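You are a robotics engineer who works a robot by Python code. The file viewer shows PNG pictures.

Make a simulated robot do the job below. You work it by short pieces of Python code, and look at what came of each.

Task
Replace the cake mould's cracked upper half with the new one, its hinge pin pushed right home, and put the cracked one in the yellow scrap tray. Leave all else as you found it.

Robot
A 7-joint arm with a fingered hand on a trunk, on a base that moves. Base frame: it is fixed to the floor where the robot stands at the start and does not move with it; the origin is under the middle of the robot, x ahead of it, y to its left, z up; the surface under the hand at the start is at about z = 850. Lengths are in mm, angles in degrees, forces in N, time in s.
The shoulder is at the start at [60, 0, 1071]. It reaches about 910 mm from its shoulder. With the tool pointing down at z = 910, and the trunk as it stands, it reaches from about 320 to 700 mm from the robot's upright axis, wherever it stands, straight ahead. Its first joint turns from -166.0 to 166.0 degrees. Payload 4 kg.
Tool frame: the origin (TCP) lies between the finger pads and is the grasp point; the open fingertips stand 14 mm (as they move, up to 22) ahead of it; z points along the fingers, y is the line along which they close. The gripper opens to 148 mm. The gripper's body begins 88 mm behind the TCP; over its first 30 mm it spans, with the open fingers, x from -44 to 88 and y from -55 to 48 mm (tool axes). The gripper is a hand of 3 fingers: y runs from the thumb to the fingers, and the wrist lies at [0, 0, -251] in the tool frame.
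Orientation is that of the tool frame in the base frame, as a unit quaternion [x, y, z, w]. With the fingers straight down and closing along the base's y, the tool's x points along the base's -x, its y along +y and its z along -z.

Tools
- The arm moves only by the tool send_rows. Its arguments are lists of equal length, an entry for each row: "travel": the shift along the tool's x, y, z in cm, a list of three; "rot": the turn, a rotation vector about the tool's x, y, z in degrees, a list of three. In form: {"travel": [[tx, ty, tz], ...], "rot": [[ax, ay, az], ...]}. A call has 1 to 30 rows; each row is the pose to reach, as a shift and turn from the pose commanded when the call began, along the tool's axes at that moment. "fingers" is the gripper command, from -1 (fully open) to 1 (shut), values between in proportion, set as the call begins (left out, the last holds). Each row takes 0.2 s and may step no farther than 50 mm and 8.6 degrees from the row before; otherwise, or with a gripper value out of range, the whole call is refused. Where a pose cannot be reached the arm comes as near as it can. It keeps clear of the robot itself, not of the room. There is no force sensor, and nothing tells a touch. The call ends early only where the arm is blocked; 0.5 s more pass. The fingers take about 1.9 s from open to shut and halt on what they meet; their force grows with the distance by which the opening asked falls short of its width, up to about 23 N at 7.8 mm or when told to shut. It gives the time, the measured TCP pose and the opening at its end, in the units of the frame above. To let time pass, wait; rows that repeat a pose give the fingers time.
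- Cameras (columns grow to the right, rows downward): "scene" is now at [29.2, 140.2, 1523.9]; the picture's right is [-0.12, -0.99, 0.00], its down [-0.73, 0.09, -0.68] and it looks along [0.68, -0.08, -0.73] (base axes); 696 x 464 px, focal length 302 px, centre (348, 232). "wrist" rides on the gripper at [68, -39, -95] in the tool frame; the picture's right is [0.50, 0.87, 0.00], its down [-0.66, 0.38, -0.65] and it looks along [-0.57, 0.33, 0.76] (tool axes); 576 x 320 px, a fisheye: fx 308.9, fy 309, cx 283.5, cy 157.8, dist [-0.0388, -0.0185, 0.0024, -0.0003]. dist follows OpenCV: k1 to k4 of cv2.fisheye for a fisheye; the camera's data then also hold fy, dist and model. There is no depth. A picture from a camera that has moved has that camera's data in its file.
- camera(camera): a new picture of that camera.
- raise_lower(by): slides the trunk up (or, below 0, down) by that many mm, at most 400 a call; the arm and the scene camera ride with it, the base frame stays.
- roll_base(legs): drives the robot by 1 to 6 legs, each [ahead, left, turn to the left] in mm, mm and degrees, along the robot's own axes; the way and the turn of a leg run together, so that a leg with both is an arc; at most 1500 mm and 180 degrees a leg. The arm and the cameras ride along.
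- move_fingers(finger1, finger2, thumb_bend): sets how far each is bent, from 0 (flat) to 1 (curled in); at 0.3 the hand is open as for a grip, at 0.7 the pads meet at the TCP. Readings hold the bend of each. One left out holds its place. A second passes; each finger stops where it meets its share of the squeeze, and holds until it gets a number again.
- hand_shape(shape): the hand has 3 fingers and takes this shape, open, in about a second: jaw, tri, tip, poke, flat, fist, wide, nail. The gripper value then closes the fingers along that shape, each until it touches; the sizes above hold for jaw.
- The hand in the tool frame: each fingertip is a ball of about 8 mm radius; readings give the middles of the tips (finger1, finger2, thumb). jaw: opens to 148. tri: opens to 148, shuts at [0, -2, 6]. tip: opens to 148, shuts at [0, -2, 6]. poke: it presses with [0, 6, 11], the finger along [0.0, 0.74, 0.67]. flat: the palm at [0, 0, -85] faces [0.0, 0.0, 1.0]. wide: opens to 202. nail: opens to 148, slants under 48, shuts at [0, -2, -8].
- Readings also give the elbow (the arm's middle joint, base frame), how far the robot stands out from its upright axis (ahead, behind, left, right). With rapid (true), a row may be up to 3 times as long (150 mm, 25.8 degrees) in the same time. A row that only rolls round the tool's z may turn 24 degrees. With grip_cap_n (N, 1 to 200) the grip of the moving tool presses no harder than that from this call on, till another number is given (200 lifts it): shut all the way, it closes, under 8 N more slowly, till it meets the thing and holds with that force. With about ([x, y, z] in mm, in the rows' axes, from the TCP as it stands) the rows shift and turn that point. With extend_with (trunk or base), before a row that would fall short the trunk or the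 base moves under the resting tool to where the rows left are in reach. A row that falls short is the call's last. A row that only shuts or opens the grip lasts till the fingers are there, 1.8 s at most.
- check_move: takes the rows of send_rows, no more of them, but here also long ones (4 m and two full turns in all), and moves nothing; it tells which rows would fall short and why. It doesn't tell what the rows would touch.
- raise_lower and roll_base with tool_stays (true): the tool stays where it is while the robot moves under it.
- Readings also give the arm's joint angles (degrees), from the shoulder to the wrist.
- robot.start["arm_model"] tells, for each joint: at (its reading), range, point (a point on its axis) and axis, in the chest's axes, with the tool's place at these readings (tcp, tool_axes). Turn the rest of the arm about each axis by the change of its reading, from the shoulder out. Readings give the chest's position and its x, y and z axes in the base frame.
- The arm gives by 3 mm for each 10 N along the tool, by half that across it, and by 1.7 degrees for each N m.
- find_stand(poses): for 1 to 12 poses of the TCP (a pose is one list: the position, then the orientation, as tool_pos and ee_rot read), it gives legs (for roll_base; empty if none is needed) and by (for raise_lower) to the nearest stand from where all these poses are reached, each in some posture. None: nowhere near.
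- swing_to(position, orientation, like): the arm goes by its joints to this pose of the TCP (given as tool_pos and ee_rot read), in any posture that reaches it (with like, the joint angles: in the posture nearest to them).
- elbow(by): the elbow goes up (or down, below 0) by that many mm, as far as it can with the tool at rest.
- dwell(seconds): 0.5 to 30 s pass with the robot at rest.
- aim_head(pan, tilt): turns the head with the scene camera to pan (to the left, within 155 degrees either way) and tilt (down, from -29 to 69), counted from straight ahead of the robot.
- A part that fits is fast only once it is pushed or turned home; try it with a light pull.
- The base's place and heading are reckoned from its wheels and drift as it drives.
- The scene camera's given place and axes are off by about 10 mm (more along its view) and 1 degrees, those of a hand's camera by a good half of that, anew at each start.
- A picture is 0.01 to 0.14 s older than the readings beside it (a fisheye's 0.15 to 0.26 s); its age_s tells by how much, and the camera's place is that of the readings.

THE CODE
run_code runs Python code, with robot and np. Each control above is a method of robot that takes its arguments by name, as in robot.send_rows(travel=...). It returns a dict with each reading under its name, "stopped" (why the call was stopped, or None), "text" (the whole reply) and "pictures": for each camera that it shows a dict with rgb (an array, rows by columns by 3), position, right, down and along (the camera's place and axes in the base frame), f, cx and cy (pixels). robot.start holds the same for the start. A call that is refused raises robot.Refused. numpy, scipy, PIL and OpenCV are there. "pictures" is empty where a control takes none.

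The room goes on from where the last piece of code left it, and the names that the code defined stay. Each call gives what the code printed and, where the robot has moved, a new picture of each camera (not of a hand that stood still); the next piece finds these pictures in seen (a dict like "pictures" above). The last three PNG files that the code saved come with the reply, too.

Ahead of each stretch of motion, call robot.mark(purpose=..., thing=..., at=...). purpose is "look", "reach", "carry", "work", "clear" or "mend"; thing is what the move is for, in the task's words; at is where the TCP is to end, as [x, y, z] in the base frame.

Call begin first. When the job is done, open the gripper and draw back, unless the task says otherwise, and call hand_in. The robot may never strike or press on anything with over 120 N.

Request:
begin()

```text
The code runs in /workdir/runs/start0.
time: 0.0
tool_pos: [299.1, -176.6, 1028.8]
ee_rot: [0.0, 1.0, 0.0, 0.0]
grip_width: 148.0
shape: jaw
bend: [0.3, 0.3, 0.3]
fingertips: [[71.4, 41.4, 5.5], [-70.3, 40.6, 6.2], [0.0, -81.8, 5.8]]
joint angles: [37.7, -6.5, 1.1, 126.3, 0.1, 60.1, -126.7]
elbow: [58.1, -1.0, 1407.3]
trunk travel left (down, up): [-506.0, 84.0]
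robot x, y, heading: [1.4, -4.8, 0.1]
stands out: [381.0, 285.0, 327.0, 268.0]
chest position: [0.2, 0.5, 1070.7]
chest axes: [[1.0, 0.0, 0.0], [0.0, 1.0, 0.0], [0.0, 0.0, 1.0]]
head pan, tilt: [-6.9, 47.1]
at 0 s; pictures: scene, wrist
```

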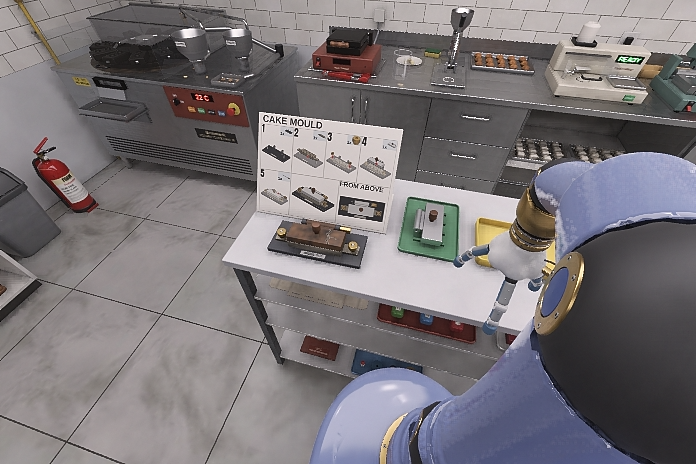

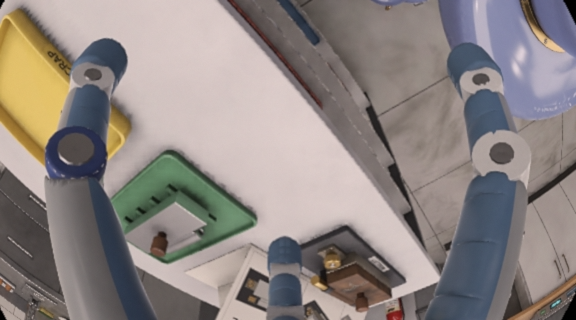

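```python
from PIL import Image
import json
s=robot.start
print({k:v for k,v in s.items() if k not in('pictures','text')})
for k,v in s['pictures'].items():
    print(k,{a:b for a,b in v.items() if a!='rgb'})
def crop(img,box,sc,name):
    im=Image.fromarray(img).crop(box); im=im.resize((int(im.width*sc),int(im.height*sc)),Image.LANCZOS); im.save(name)
sc=s['pictures']['scene']['rgb']
crop(sc,(245,105,415,275),6,'a.png')
crop(sc,(385,180,565,290),6,'b.png')
crop(s['pictures']['wrist']['rgb'],(100,130,430,320),4,'c.png')
```

```text
{'stopped': None, 'time': 0.0, 'tool_pos': [299.1, -176.6, 1028.8], 'ee_rot': [0.0, 1.0, 0.0, 0.0], 'grip_width': 148.0, 'shape': 'jaw', 'bend': [0.3, 0.3, 0.3], 'fingertips': [[71.4, 41.4, 5.5], [-70.3, 40.6, 6.2], [0.0, -81.8, 5.8]], 'joint angles': [37.7, -6.5, 1.1, 126.3, 0.1, 60.1, -126.7], 'elbow': [58.1, -1.0, 1407.3], 'trunk travel left (down, up)': [-506.0, 84.0], 'robot x, y, heading': [1.4, -4.8, 0.1], 'stands out': [381.0, 285.0, 327.0, 268.0], 'chest position': [0.2, 0.5, 1070.7], 'chest axes': [[1.0, 0.0, 0.0], [0.0, 1.0, 0.0], [0.0, 0.0, 1.0]], 'head pan, tilt': [-6.9, 47.1], 'arm_model': {'at': [37.71, -6.48, 1.06, 126.33, 0.13, 60.14, -126.72], 'range': [[-164.0, 164.0], [-84.0, 118.0], [-147.0, 147.0], [2.0, 147.0], [-164.0, 164.0], [-115.0, 115.0], [-172.0, 172.0]], 'point': [[60.0, 0.0, -161.7], [60.0, 0.0, 0.2], [51.0, 6.9, 100.5], [59.1, 1.5, 338.8], [145.6, -62.9, 318.9], [298.5, -177.0, 209.4], [298.5, -177.0, 139.4]], 'axis': [[0.0, 0.0, -1.0], [0.6117, 0.7911, 0.0], [-0.0892, 0.069, 0.9936], [0.597, 0.8022, -0.0021], [0.6951, -0.5186, -0.4979], [0.5979, 0.8016, -0.0002], [-0.0001, -0.0001, -1.0]], 'slides': [False, False, False, False, False, False, False], 'tcp': [298.5, -177.0, -41.3], 'tool_axes': [[-1.0, -0.0001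, 0.0001], [-0.0001, 1.0, -0.0001], [-0.0001, -0.0001, -1.0]]}}
scene {'position': array([  29.2,  140.2, 1523.9]), 'right': array([-0.1202, -0.9927,  0.    ]), 'down': array([-0.7272,  0.088 , -0.6808]), 'along': array([ 0.6759, -0.0819, -0.7325]), 'f': 301.6, 'cx': 348.0, 'cy': 232.0, 'age_s': 0.037}
wrist {'position': array([ 232.1, -215.4, 1124. ]), 'right': array([-0.5009,  0.8655, -0.0013]), 'down': array([0.6545, 0.3798, 0.6537]), 'along': array([ 0.5662,  0.3265, -0.7568]), 'f': 308.9, 'cx': 283.5, 'cy': 157.8, 'fy': 309.0, 'dist': array([-0.0388, -0.0185,  0.0024, -0.0003]), 'model': 'fisheye', 'age_s': 0.201}
at 0 s; pictures: a.png, b.png, c.png
```

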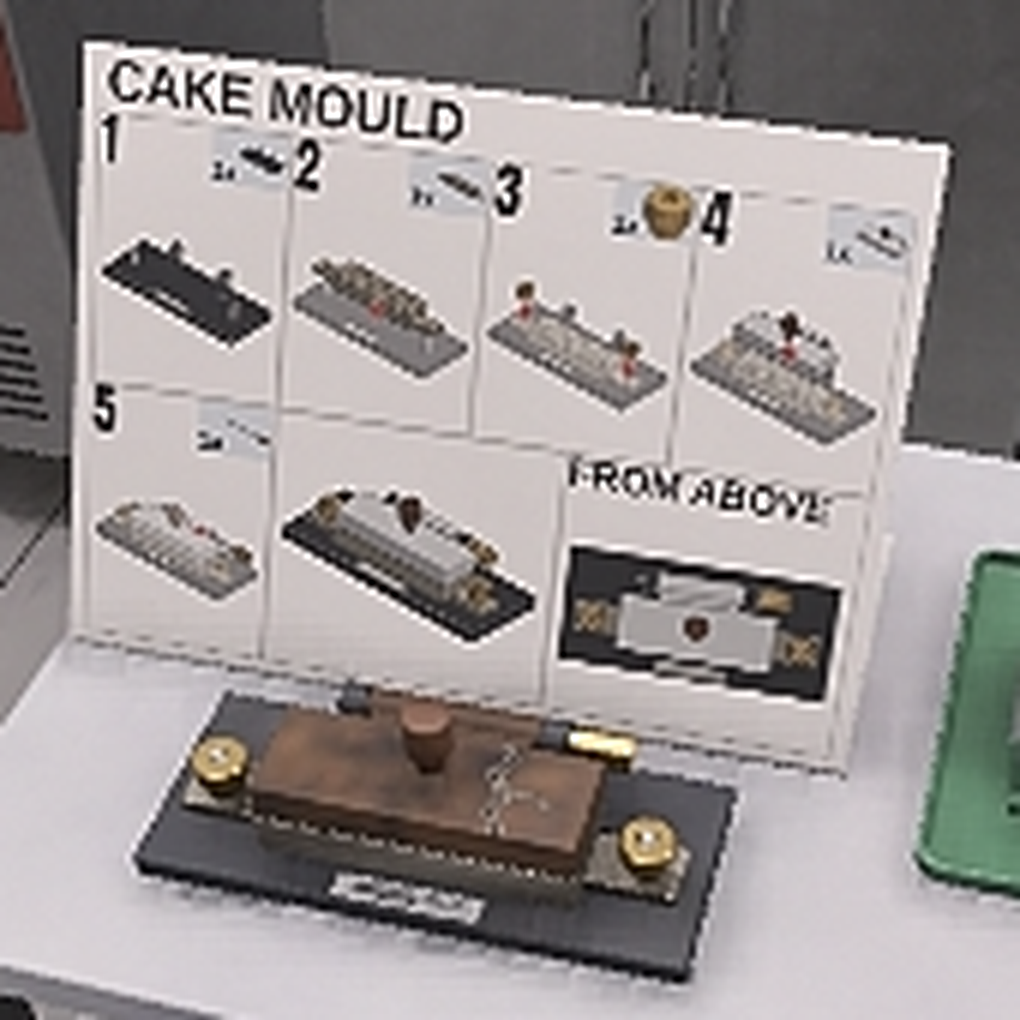

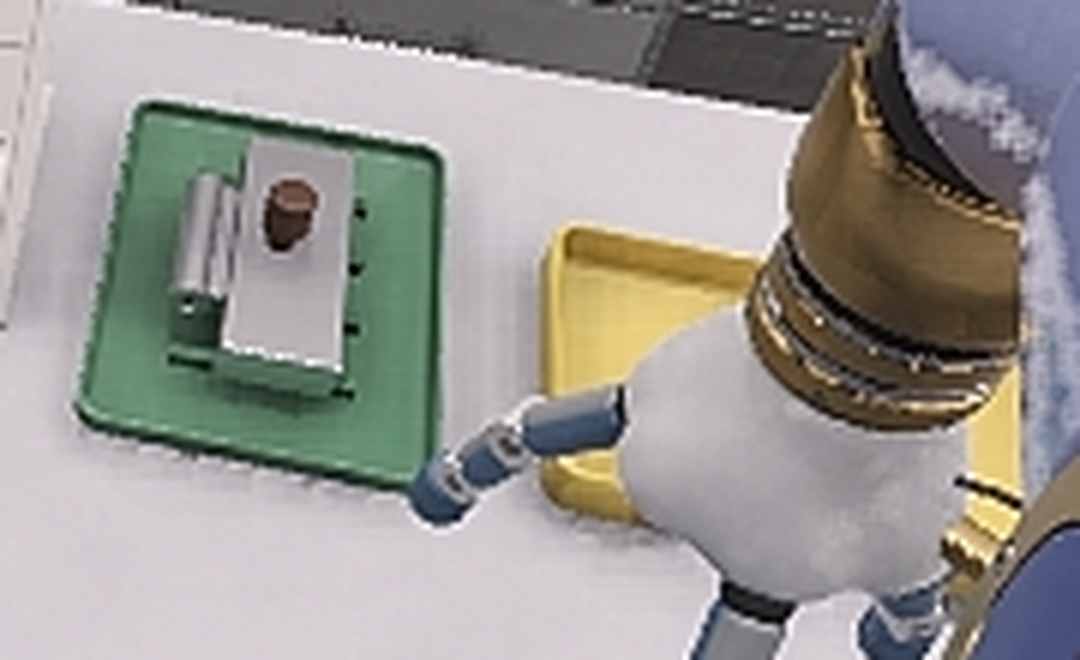

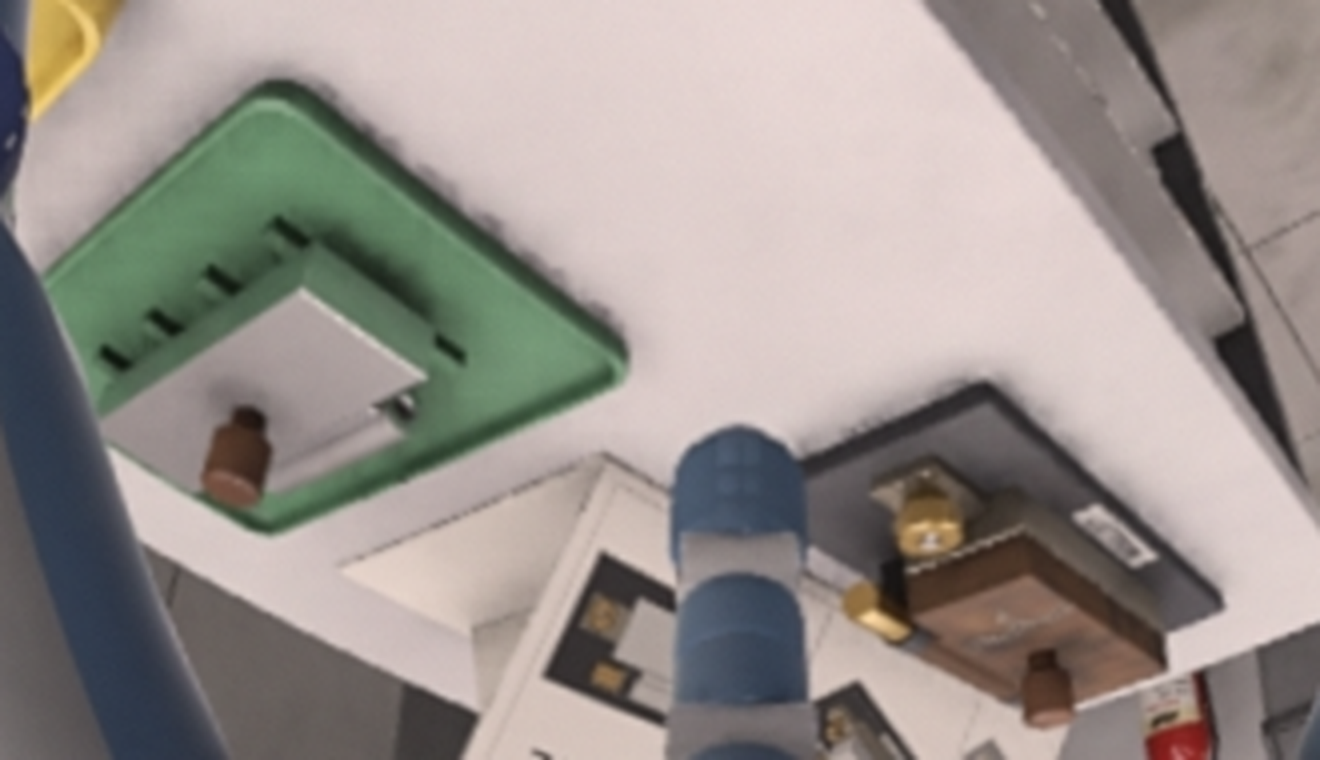

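```python
import cv2
from scipy.spatial.transform import Rotation as Rot
def ray(c,u,v):
    if c.get('model')=='fisheye':
        K=np.array([[c['f'],0,c['cx']],[0,c['fy'],c['cy']],[0,0,1.]])
        xd=(u-c['cx'])/c['f']; yd=(v-c['cy'])/c['fy']; td=np.hypot(xd,yd); t=td; k=c['dist']
        for i in range(20):
            t=t-(t*(1+k[0]*t**2+k[1]*t**4+k[2]*t**6+k[3]*t**8)-td)/(1+3*k[0]*t**2+5*k[1]*t**4+7*k[2]*t**6+9*k[3]*t**8)
        d=np.array([np.sin(t)*xd/max(td,1e-9),np.sin(t)*yd/max(td,1e-9),np.cos(t)])
    else:
        d=np.array([(u-c['cx'])/c['f'],(v-c['cy'])/c['f'],1.])
    w=d[0]*np.array(c['right'])+d[1]*np.array(c['down'])+d[2]*np.array(c['along'])
    return w/np.linalg.norm(w)
def proj(c,P):
    P=np.atleast_2d(np.array(P,float))-c['position']
    x=P@c['right'];y=P@c['down'];z=P@c['along']
    if c.get('model')=='fisheye':
        r=np.hypot(x,y);t=np.arctan2(r,z);k=c['dist']
        td=t*(1+k[0]*t**2+k[1]*t**4+k[2]*t**6+k[3]*t**8)
        return np.stack([c['cx']+c['f']*td*x/np.maximum(r,1e-9),c['cy']+c['fy']*td*y/np.maximum(r,1e-9)],-1)
    return np.stack([c['cx']+c['f']*x/z,c['cy']+c['f']*y/z],-1)
def onz(c,u,v,z):
    d=ray(c,u,v);return c['position']+d*(z-c['position'][2])/d[2]
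def tri(obs):
    A=np.zeros((3,3));b=np.zeros(3)
    for c,u,v in obs:
        d=ray(c,u,v);M=np.eye(3)-np.outer(d,d);A+=M;b+=M@c['position']
    P=np.linalg.solve(A,b)
    return P,[np.round(proj(c,P)[0]-[u,v],1) for c,u,v in obs]
np.set_printoptions(precision=1,suppress=True)
S0=s['pictures']['scene'];W0=s['pictures']['wrist']
def A(x,y):return (245+x/6-.5,105+y/6-.5)
def B(x,y):return (385+x/6-.5,180+y/6-.5)
def C(x,y):return (100+x/4-.5,130+y/4-.5)
for n,a,c in [('knob old',A(425,718),C(1050,712)),('nut R',A(648,838),C(930,538)),('base FR',A(690,972),C(985,385)),('base FL',A(135,860),C(1222,603)),('pin end',A(634,748),C(858,600)),('new knob',B(293,194),C(234,487)),('new corner',B(342,368),C(303,290)),('new corner2',B(222,348),C(427,377)),('lid FR',A(585,852),C(1030,572))]:
    print(n,*tri([(S0,*a),(W0,*c)]))
for n,p in [('base FL',A(135,865)),('base FR',A(690,978)),('base BR',A(738,795)),('base BL',A(228,692)),('sign L',A(72,640)),('sign R',A(845,775)),('green',B(78,415)),('green',B(140,105)),('green',B(443,150)),('yellow',B(545,500)),('yellow',B(560,228)),('table FL',(222,260)),('table F',(520,331))]:
    print(n,onz(S0,*p,850))
ims=[robot.camera(camera='scene')['pictures']['scene']['rgb'].astype(float) for i in range(8)]
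av=np.mean(ims,0).astype(np.uint8)
crop(av,(255,205,375,275),10,'a.png')
```

```text
knob old [609.3 160.3 934.3] [array([-0.2,  1. ]), array([-1. ,  1.2])]
nut R [565.6  63.3 887.2] [array([-0.2,  1.1]), array([-1.2,  1.5])]
base FR [510.5  50.7 853. ] [array([-0.1,  1.7]), array([-1.7,  2.5])]
base FL [609.9 305.7 853.5] [array([-0.1,  1.1]), array([-0.8,  1.1])]
pin end [617.5  63.7 892.3] [array([-0.3,  1.2]), array([-1.4,  1.7])]
new knob [ 649.6 -190.3  904.5] [array([-0.4,  0.6]), array([-1. ,  0.7])]
new corner [ 559.8 -192.3  873.6] [array([-0.4,  0.8]), array([-1.4,  1.2])]
new corner2 [ 580.  -139.8  873.6] [array([-0.2,  0.6]), array([-0.9,  0.8])]
lid FR [544.3  94.5 906.7] [array([-0.2,  1.1]), array([-1.2,  1.5])]
base FL [613.7 306.1 850. ]
base FR [514.9  49.5 850. ]
base BR [623.6   9.2 850. ]
base BL [728.2 264.6 850. ]
sign L [778.9 349.8 850. ]
sign R [630.6 -46.8 850. ]
green [568.2 -69.8 850. ]
green [ 788.6 -157.9  850. ]
green [ 731.1 -315.2  850. ]
yellow [ 492.  -273.2  850. ]
yellow [ 664.  -354.3  850. ]
table FL [587. 429. 850.]
table F [ 289.1 -296.3  850. ]
at 0 s; pictures: a.png
```

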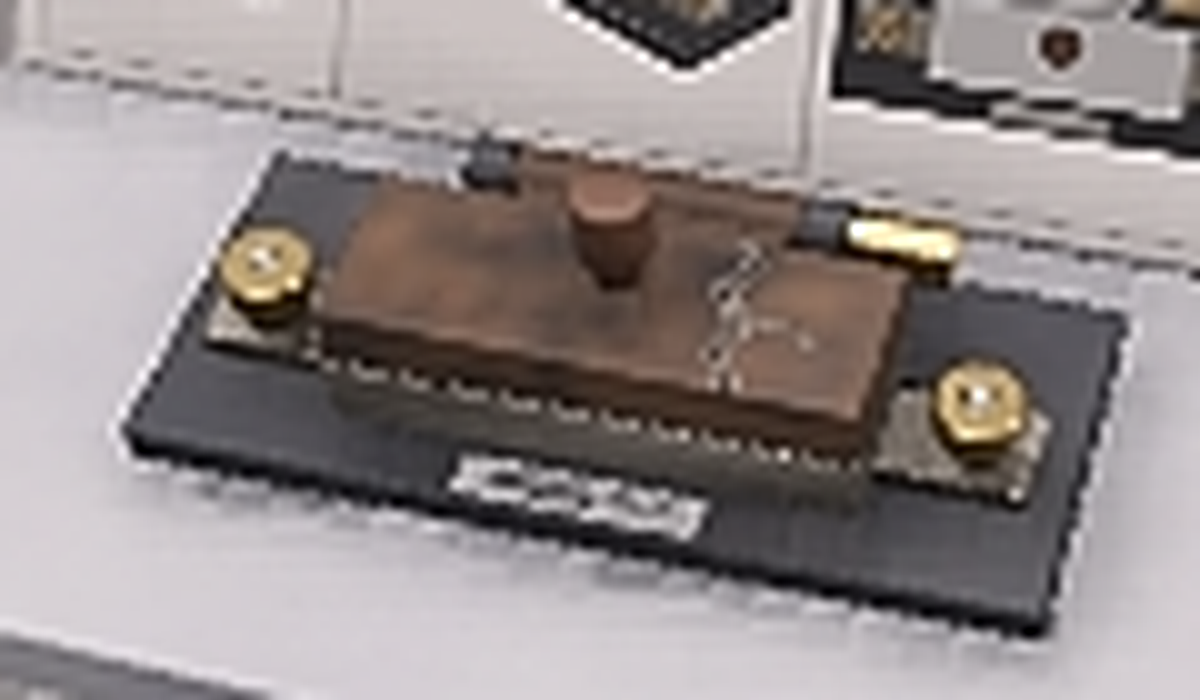

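```python
bl=onz(S0,*A(72,640),850);br=onz(S0,*A(845,775),850)
print(np.linalg.norm(bl-br))
ang=np.radians(21.0)
U=np.array([np.sin(ang),np.cos(ang),0]);V=np.array([np.cos(ang),-np.sin(ang),0]);Z=np.array([0,0,1.])
print('bottom',bl@U,bl@V,br@U,br@V)
for z in range(1020,1140,20):
    tl=onz(S0,*A(85,42),z);tr=onz(S0,*A(948,145),z)
    print(z,np.linalg.norm(tl-tr).round(),np.array([tl@U,tl@V,tr@U,tr@V]))
print('pin',np.array([617.5,63.7,0])@U,np.array([617.5,63.7,0])@V)
cur={'p':np.array(s['tool_pos']),'R':Rot.from_quat(s['ee_rot'])}
def rows_to(wps,p0=None,R0=None,step=40,astep=8):
    p0=cur['p'] if p0 is None else p0;R0=cur['R'] if R0 is None else R0
    tr=[];ro=[];pp=p0;RR=R0
    for w in wps:
        p,R=w[0],w[1]; st=w[2] if len(w)>2 else step
        dr=(RR.inv()*R).as_rotvec()
        n=max(1,int(np.ceil(np.linalg.norm(p-pp)/st-1e-6)),int(np.ceil(np.degrees(np.linalg.norm(dr))/astep-1e-6)))
        for i in range(1,n+1):
            pi=pp+(p-pp)*i/n;Ri=RR*Rot.from_rotvec(dr*i/n)
            tr.append((R0.inv().apply(pi-p0)/10).tolist());ro.append((R0.inv()*Ri).as_rotvec(degrees=True).tolist())
        pp=p;RR=R
    return tr,ro
def Rtool(xdir,tilt=0):
    x=np.array(xdir,float);x/=np.linalg.norm(x);z=-Z;y=np.cross(z,x)
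    return Rot.from_matrix(np.stack([x,y,z],1))*Rot.from_euler('x',tilt,degrees=True)
Rp=Rtool(-U,15);print(Rp.as_matrix().round(2).tolist())
ph=np.array([620,75,895.])
tr,ro=rows_to([(ph-Rp.apply([0,0,90]),Rp),(ph,Rp),(ph-120*U,Rp)])
print(robot.check_move(travel=tr,rot=ro)['text'])
```

```text
423.4253023732211
bottom 605.6976039863088 601.8344191415277 182.28766031675605 605.440842799378
1020 522.0 [715.1 931.3 193.5 933.6]
1040 501.0 [692.3 893.4 191.4 895.7]
1060 480.0 [669.6 855.5 189.3 857.7]
1080 460.0 [646.8 817.7 187.3 819.7]
1100 439.0 [624.  779.8 185.2 781.8]
1120 418.0 [601.2 741.9 183.1 743.8]
pin 280.7612820120947 553.6578749759865
[[-0.36, -0.9, 0.24], [-0.93, 0.35, -0.09], [0.0, -0.26, -0.97]]
every row is in reach
fingertips at the last pose, as now bent (base frame): [[515.0, -90.0, 879.0], [566.0, 43.0, 879.0], [652.0, -66.0, 911.0]]
at 0 s; pictures: scene, wrist
```

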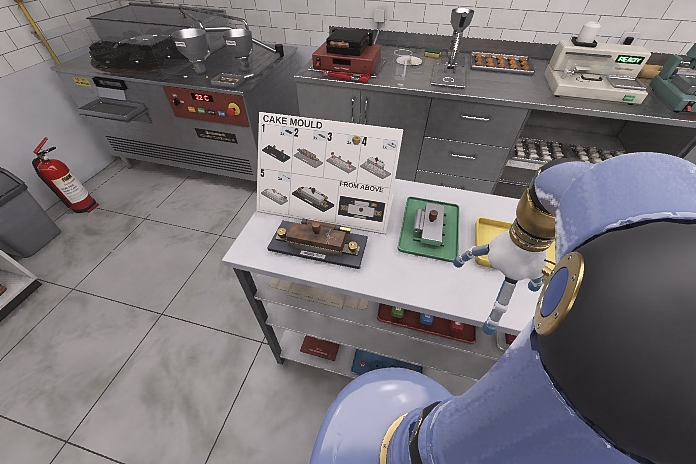

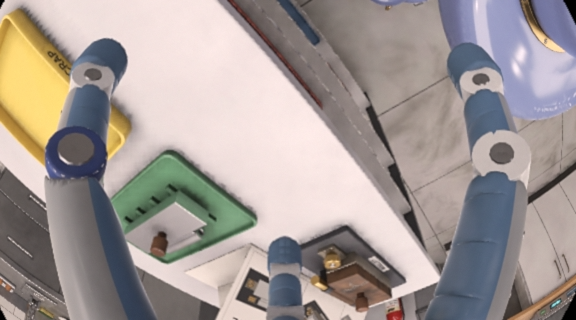

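```python
log=[]
def show(r,keys=('time','stopped','tool_pos','ee_rot','grip_width','bend','fingertips','joint angles','chest position')):
    for k in keys:
        if k in r: print(k,r[k])
def go(wps,fingers=None,step=40,astep=8,**kw):
    tr,ro=rows_to(wps,step=step,astep=astep)
    a=dict(travel=tr,rot=ro,**kw)
    if fingers is not None:a['fingers']=fingers
    r=robot.send_rows(**a)
    if r['stopped'] is None:
        cur['p']=np.array(wps[-1][0],float);cur['R']=wps[-1][1]
    else:
        print('STOPPED',r['text'])
        cur['p']=np.array(r['tool_pos']);cur['R']=Rot.from_quat(r['ee_rot'])
    show(r);cur['r']=r
    return r
def snap(name,n=4,cam='wrist'):
    rs=[robot.camera(camera=cam) for i in range(n)]
    c=dict(rs[-1]['pictures'][cam]);c['rgb']=np.mean([r['pictures'][cam]['rgb'].astype(float) for r in rs],0).round().astype(np.uint8)
    c['read']={k:v for k,v in (rs[-1] if 'tool_pos' in rs[-1] else cur['r']).items() if k not in('pictures','text')}
    pics[name]=c;return c
pics={'S0':S0,'W0':W0}
W0['read']={k:v for k,v in s.items() if k not in('pictures','text')}
Rp=Rtool(-U,0)
ph=np.array([620,75,895.])
P1=ph-55*U-15*V+105*Z
tr,ro=rows_to([(P1,Rp),(ph,Rp),(ph-120*U,Rp)])
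print(robot.check_move(travel=tr,rot=ro)['text'])
robot.mark(purpose='reach',thing='hinge pin',at=ph.tolist())
r=go([(P1,Rp)])
c=snap('W1');print(c['read'])
crop(c['rgb'],(0,0,576,320),2.5,'a.png')
```

```text
every row is in reach
fingertips at the last pose, as now bent (base frame): [[513.0, -89.0, 890.0], [564.0, 44.0, 890.0], [653.0, -67.0, 890.0]]
time 2.3
stopped None
tool_pos [583.6, 28.6, 999.1]
ee_rot [-0.569, 0.822, 0.001, -0.003]
grip_width 148.0
bend [0.3, 0.3, 0.3]
fingertips [[71.4, 41.4, 5.5], [-70.3, 40.6, 6.2], [0.0, -81.8, 5.8]]
joint angles [10.9, 34.2, 21.7, 78.8, -12.9, 69.8, -147.4]
chest position [-0.0, 0.5, 1070.7]
{'stopped': None, 'time': 2.3, 'tool_pos': [583.6, 28.6, 999.1], 'ee_rot': [-0.569, 0.822, 0.001, -0.003], 'grip_width': 148.0, 'shape': 'jaw', 'bend': [0.3, 0.3, 0.3], 'fingertips': [[71.4, 41.4, 5.5], [-70.3, 40.6, 6.2], [0.0, -81.8, 5.8]], 'joint angles': [10.9, 34.2, 21.7, 78.8, -12.9, 69.8, -147.4], 'elbow': [274.5, -28.3, 1329.3], "joints allow a turn about the tool's z of": [360.0, -50.0], 'trunk travel left (down, up)': [-506.0, 84.0], 'robot x, y, heading': [1.4, -4.8, 0.1], 'stands out': [672.0, 285.0, 327.0, 261.0], 'chest position': [-0.0, 0.5, 1070.7], 'chest axes': [[1.0, 0.0, 0.0002], [0.0, 1.0, 0.0], [-0.0002, 0.0, 1.0]], 'head pan, tilt': [-6.9, 47.1]}
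at 2 s; pictures: scene, wrist, a.png
```

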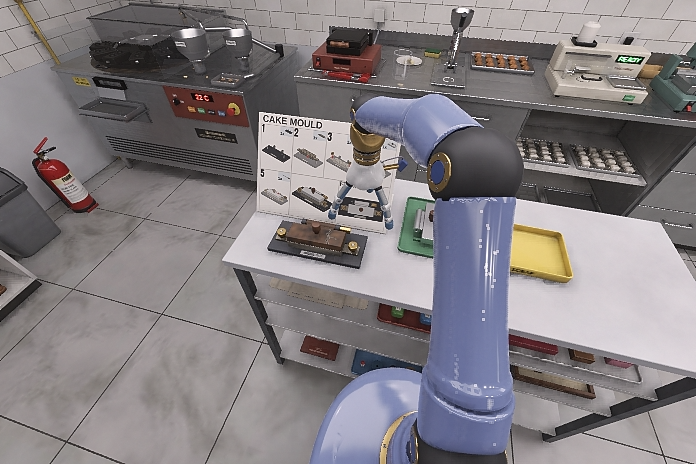

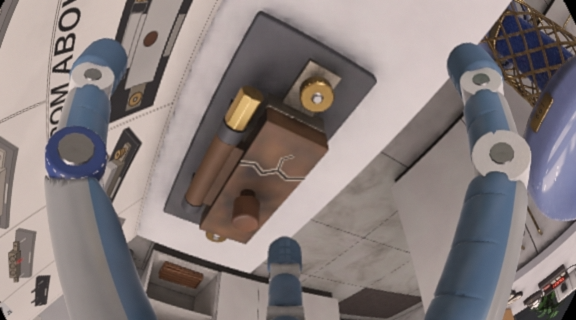

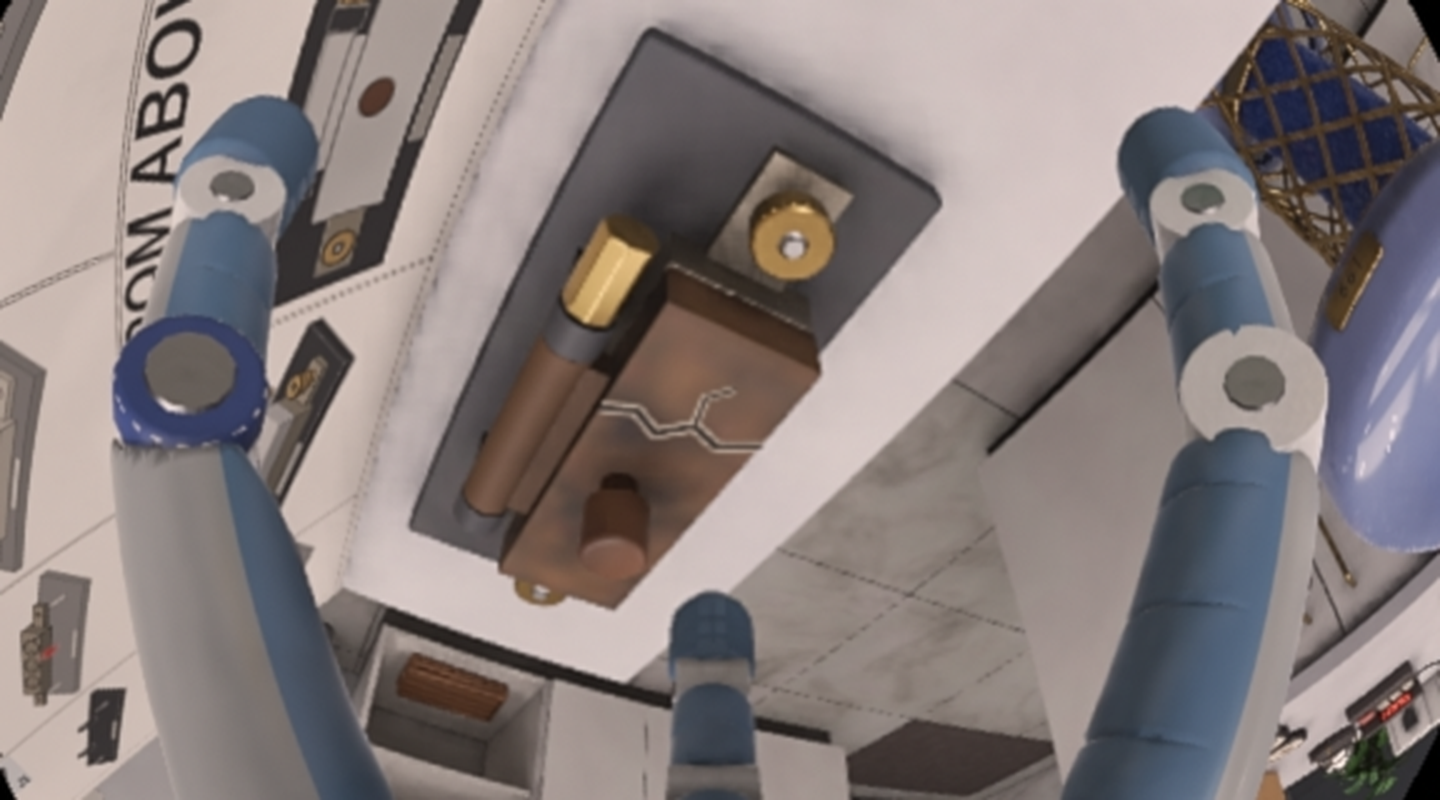

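```python
W1=pics['W1']
from PIL import ImageDraw
def zoom(c,box,sc,name,pts=None,lines=None,grid=10,gamma=1.0):
    rgb=c['rgb']
    if gamma!=1: rgb=(255*(rgb/255.)**gamma).astype(np.uint8)
    im=Image.fromarray(rgb).crop(box); im=im.resize((int(im.width*sc),int(im.height*sc)),Image.BICUBIC)
    d=ImageDraw.Draw(im)
    T=lambda u,v:((u+.5-box[0])*sc,(v+.5-box[1])*sc)
    if grid:
        for u in range((box[0]//grid+1)*grid,box[2],grid):
            x,_=T(u,0);d.line([(x,0),(x,8)],fill=(255,0,0));d.text((x+2,8),str(u),fill=(255,0,0))
        for v in range((box[1]//grid+1)*grid,box[3],grid):
            _,y=T(0,v);d.line([(0,y),(8,y)],fill=(255,0,0));d.text((10,y-5),str(v),fill=(255,0,0))
    if pts is not None:
        for u,v in pts:
            x,y=T(u,v);d.ellipse([x-2,y-2,x+2,y+2],fill=(0,255,0))
    if lines is not None:
        for L in lines: d.line([T(*p) for p in L],fill=(0,255,255))
    im.save(name)
zoom(W1,(200,0,390,160),7,'a.png',gamma=.7)
zoom(W1,(150,120,340,260),7,'b.png',gamma=.7)
zoom(W0,(290,215,420,320),9,'c.png',gamma=.7)
```

```text
at 2 s; pictures: a.png, b.png, c.png
```

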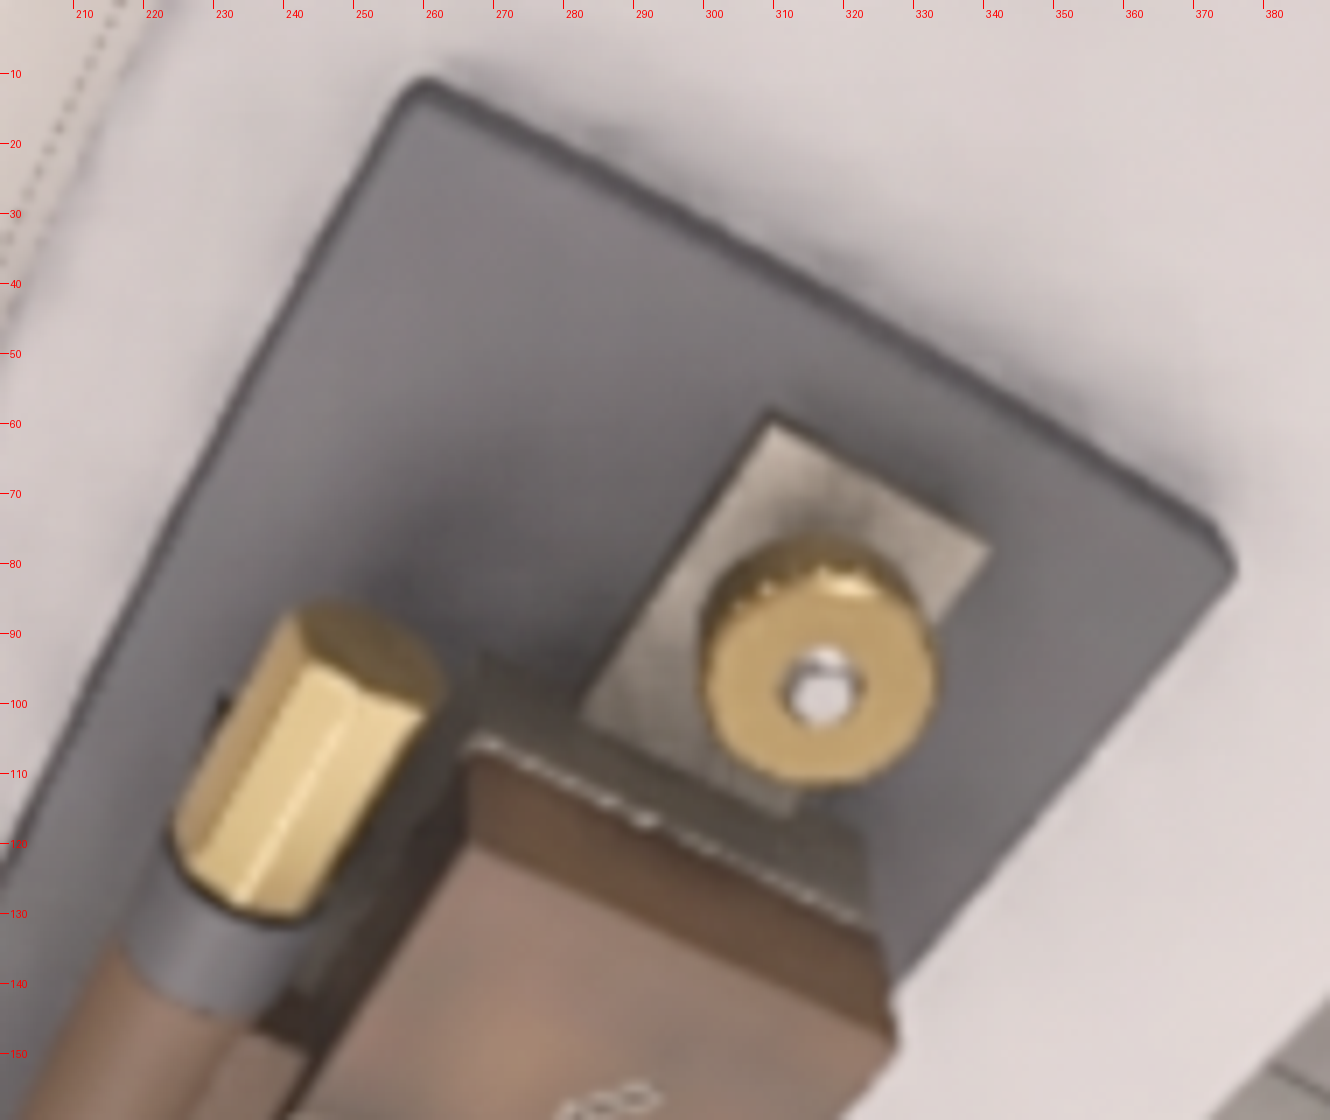

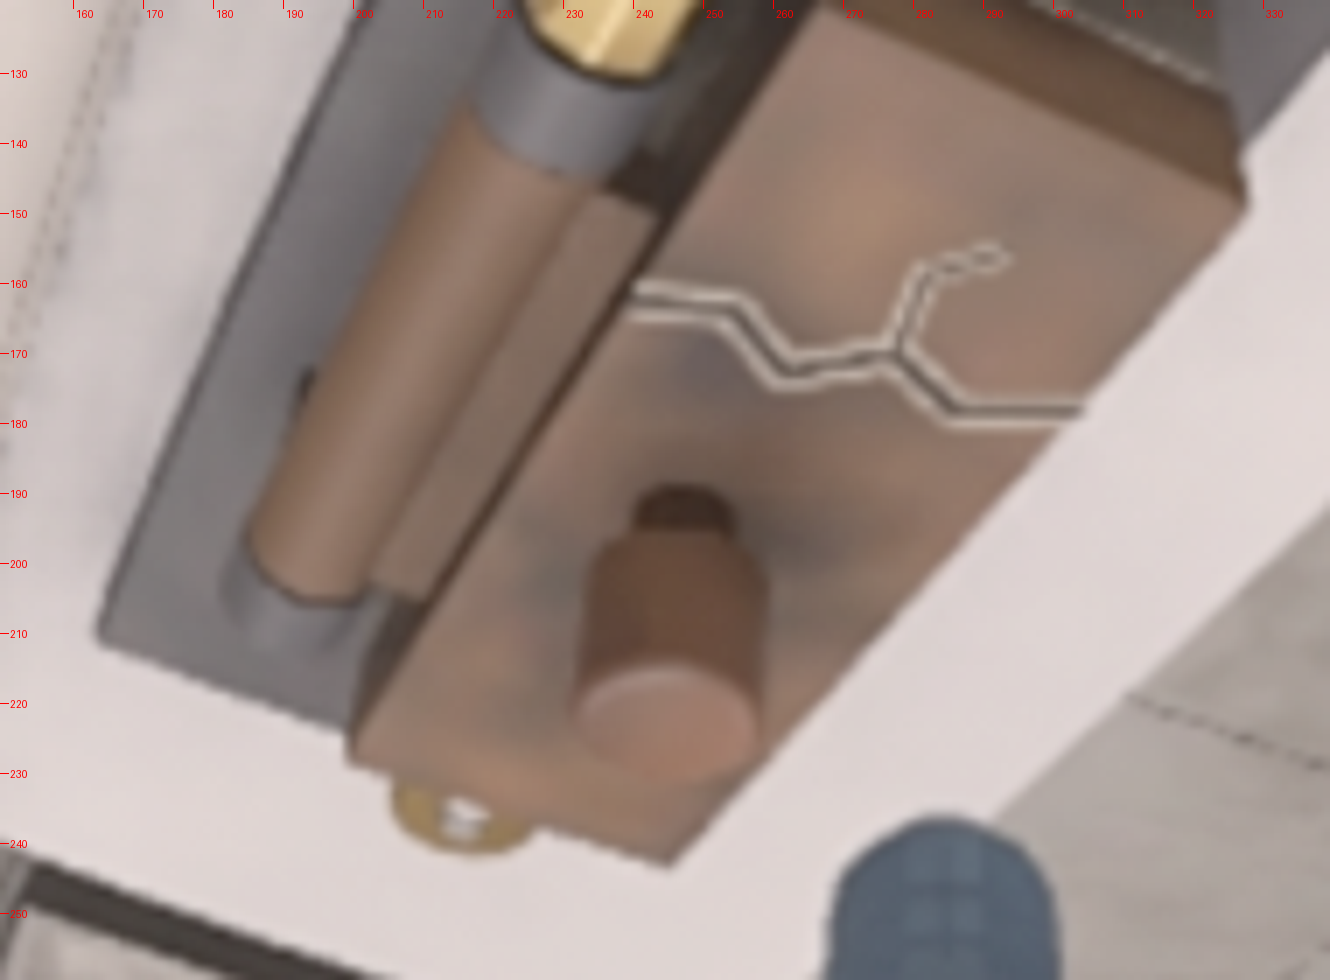

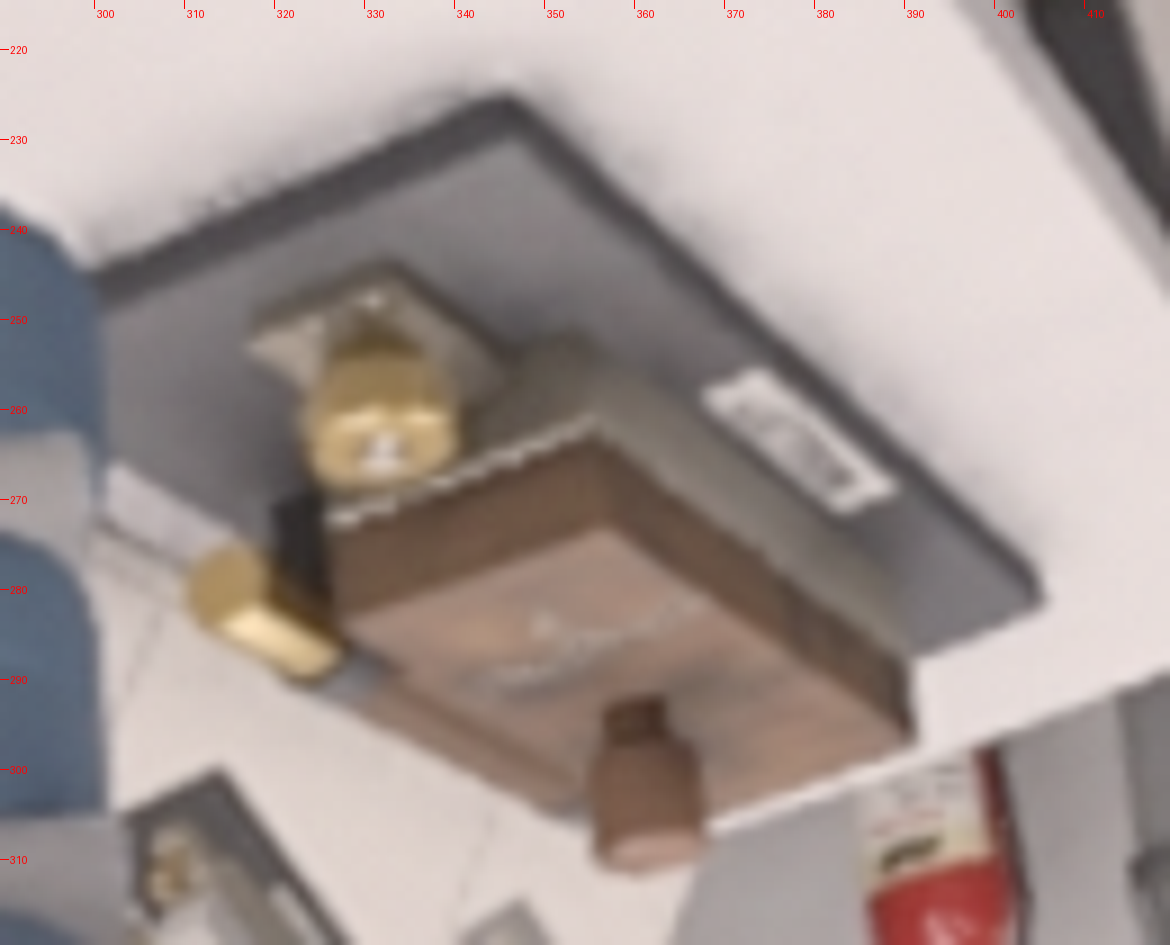

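```python
from scipy.optimize import least_squares
def toolpose(c):
    # tool pose from the camera's given pose (finer than ee_rot)
    Rc=np.stack([c['right'],c['down'],c['along']],1)
    Rt=Rc@RC0.T
    u_,_,vt=np.linalg.svd(Rt);Rt=u_@vt
    return np.array(c['read']['tool_pos']),Rt
Rt0=Rot.from_quat(W0['read']['ee_rot']).as_matrix()
RC0=Rt0.T@np.stack([W0['right'],W0['down'],W0['along']],1)
print(RC0.round(4).tolist(), Rt0.T@(W0['position']-W0['read']['tool_pos']))
for c in (W0,W1):
    p,R=toolpose(c);print((R.T@(c['position']-p)), proj(c,p+np.array(c['read']['fingertips'])@R.T))
def corr(c,e):
    Rc=np.stack([c['right'],c['down'],c['along']],1)
    R2=Rc@Rot.from_rotvec(np.radians(e[3:6])).as_matrix()
    d=dict(c);d['position']=c['position']+Rc@e[:3];d['right'],d['down'],d['along']=R2.T
    return d
obs={
'lidBR':{'W1':(266.6,119.9),'W0':(326.7,283.2),'S0':(345.3,231.3)},
'lidFR':{'W1':(328.1,148.8),'W0':(356.8,272.8),'S0':(340.2,246.5)},
'lidFL':{'W1':(245.2,243.8),'W0':(391.5,296.9),'S0':(286,236.3)},
'lidBL':{'W1':(199.2,228.4),'S0':(292,222.7)},
'knob':{'W1':(244.8,223.1),'W0':(361.7,308.9),'S0':(315.3,224.3)},
'studR':{'W1':(316.6,99.1),'W0':(331.9,265.4),'S0':(352.5,244.2)},
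'studL':{'W1':(215.6,236.9),'S0':(280.9,230.5)},
'tabB':{'W1':(309.9,59.8),'W0':(316.7,252.8)},
'tabF':{'W1':(341.2,77.8),'W0':(332.3,245.6)},
'pinend':{'W1':(252.1,93.1),'W0':(314.8,279.5),'S0':(350.3,230)},
}
def UVZ(P):P=np.array(P);return np.stack([P@U,P@V,P@Z],-1)
def XYZ(u,v,z):return u*U+v*V+z*Z
def BA(obs,extra=None,verbose=True):
    names=list(obs);cams=sorted({k for o in obs.values() for k in o if k[0]=='W'})
    X0=np.array([tri([(pics[k],*p) for k,p in obs[n].items()])[0] for n in names])
    def unpack(x):
        ew=x[:6];es=x[6:12];ec=x[12:12+6*len(cams)].reshape(-1,6);X=x[12+6*len(cams):].reshape(-1,3)
        return ew,es,ec,X
    def f(x):
        ew,es,ec,X=unpack(x)
        cc={k:corr(pics[k],ew+ec[i]) for i,k in enumerate(cams)}
        r=[ew[:3]/3,ew[3:]/.4,es[:3]/7,es[3:]/.7,(ec[:,:3]/.3).ravel(),(ec[:,3:]/.08).ravel()]
        for n,P in zip(names,X):
            for k,p in obs[n].items():
                c=cc[k] if k in cc else corr(pics[k],es)
                r.append((proj(c,P)[0]-p)/.5)
        if extra: r.append(extra(dict(zip(names,X)),ew))
        return np.concatenate(r)
    res=least_squares(f,np.r_[np.zeros(12+6*len(cams)),X0.ravel()],loss='soft_l1')
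    ew,es,ec,X=unpack(res.x)
    cov=np.linalg.inv(res.jac.T@res.jac);sd=np.sqrt(np.diag(cov))
    if verbose:
        print('ew',np.round(ew,2).tolist(),'sd',np.round(sd[:6],2).tolist());print('es',np.round(es,2).tolist())
        for n,P in zip(names,X):
            print(n,UVZ(P),{k:(proj(corr(pics[k],ew+ec[cams.index(k)] if k in cams else es),P)[0]-p).round(1).tolist() for k,p in obs[n].items()})
    return ew,es,dict(zip(names,X))
def ex(X,ew):
    z=[X[k][2] for k in('lidBR','lidFR','lidFL','lidBL')]
    return np.r_[(np.array(z)-np.mean(z))/.3,(X['studR'][2]-X['studL'][2])/.3,(X['tabB'][2]-X['tabF'][2])/.3]
ew,es,X=BA(obs,ex)
```

```text
[[0.5009, -0.6545, -0.5662], [0.8655, 0.3798, 0.3265], [0.0013, -0.6537, 0.7568]] [ 67.  -38.8 -95.2]
[ 67.  -38.8 -95.2] [[465.6  60.7]
 [283.6 246.9]
 [104.1  60. ]]
[ 66.6 -40.4 -94.3] [[469.4  63.3]
 [286.3 248.6]
 [106.5  61.5]]
ew [0.6, -0.89, -1.76, -0.15, 0.2, -0.17] sd [2.64, 2.89, 3.11, 0.26, 0.3, 0.34]
es [1.34, 0.89, 4.1, -0.45, 0.28, 0.09]
lidBR [280.4 522.6 908.9] {'W1': [-0.0, -0.1], 'W0': [0.1, 0.4], 'S0': [-0.0, 0.3]}
lidFR [280.1 468.  908.9] {'W1': [0.1, 0.2], 'W0': [-0.4, -0.1], 'S0': [0.1, -0.0]}
lidFL [432.7 467.2 909. ] {'W1': [-0.1, -0.5], 'W0': [0.5, -0.3], 'S0': [-0.2, -0.1]}
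lidBL [434.6 520.1 908.9] {'W1': [0.0, 0.1], 'S0': [0.2, -0.2]}
knob [356.8 500.2 942.6] {'W1': [-0.0, -0.2], 'W0': [0.5, 0.1], 'S0': [0.1, -0.4]}
studR [253.6 495.5 895. ] {'W1': [0.0, 0.0], 'W0': [-0.1, -0.1], 'S0': [-0.1, -0.2]}
studL [459.8 493.8 895. ] {'W1': [-0.1, 0.1], 'S0': [0.2, 0.4]}
tabB [236.2 510.7 873.3] {'W1': [0.0, 0.1], 'W0': [-0.2, -0.2]}
tabF [235.8 481.  873.3] {'W1': [-0.0, -0.2], 'W0': [0.3, 0.2]}
pinend [271.3 539.9 898.7] {'W1': [0.1, 0.0], 'W0': [-0.4, 0.1], 'S0': [-0.3, 0.2]}
at 2 s; pictures: none, as the robot has not moved
```

```python
def rectify(c,O,ex_,ey_,w,h,sc,gamma=1.0):
    xs=(np.arange(int(w*sc))+.5)/sc;ys=(np.arange(int(h*sc))+.5)/sc
    P=O+xs[None,:,None]*ex_+ys[:,None,None]*ey_
    uv=proj(c,P.reshape(-1,3)).reshape(len(ys),len(xs),2).astype(np.float32)
    im=cv2.remap(c['rgb'],uv[...,0],uv[...,1],cv2.INTER_CUBIC)
    if gamma!=1: im=(255*(im/255.)**gamma).astype(np.uint8)
    return im
W1c=corr(W1,ew);S0c=corr(S0,es)
lean=np.radians(27.7);sd=-(np.cos(lean)*Z+np.sin(lean)*V)
O=XYZ(420,604,850)-sd*140
Image.fromarray(rectify(W1c,O,-U,sd,240,140,5)).save('a.png')
def topview(c,z,name,u0=480,u1=200,v0=580,v1=440,sc=5,gamma=.75,pts=None):
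    im=Image.fromarray(rectify(c,XYZ(u0,v0,z),-U,-V,u0-u1,v0-v1,sc,gamma));d=ImageDraw.Draw(im)
    for u in range(int(np.ceil(u1/10))*10,int(u0),10):
        x=(u0-u)*sc;d.line([(x,0),(x,8)],fill=(255,0,0));d.text((x+2,8),str(u),fill=(255,0,0))
    for v in range(int(np.ceil(v1/10))*10,int(v0),10):
        y=(v0-v)*sc;d.line([(0,y),(8,y)],fill=(255,0,0));d.text((10,y-5),str(v),fill=(255,0,0))
    if pts is not None:
        for u,v in pts:
            x=(u0-u)*sc;y=(v0-v)*sc;d.ellipse([x-2,y-2,x+2,y+2],fill=(0,255,0))
    im.save(name)
topview(W1c,908.9,'b.png')
topview(W1c,860,'c.png',u0=510)
# finger joints in tool frame
cT=dict(W0);cT['position']=np.array([67.5,-39,-95.]);cT['right'],cT['down'],cT['along']=RC0.T
def onplane(c,u,v,P,n):
    d=ray(c,u,v);return c['position']+d*((P-c['position'])@n)/(d@n)
n1=np.array([.5,-.866,0]);r1=np.array([.866,.5,0])
for off in (8,10,12):
  for p in [(480.5,79),(501.5,153),(478,319)]:
    P=onplane(cT,*p,n1*off,n1);print(off,p,round(P@r1,1),round(P[2],1))
```

```text
8 (480.5, 79) 76.5 -18.7
8 (501.5, 153) 65.7 -48.9
8 (478, 319) 45.3 -83.6
10 (480.5, 79) 75.2 -21.3
10 (501.5, 153) 64.8 -50.4
10 (478, 319) 45.1 -83.9
12 (480.5, 79) 73.9 -23.9
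12 (501.5, 153) 63.9 -52.0
12 (478, 319) 44.9 -84.3
at 2 s; pictures: a.png, b.png, c.png
```

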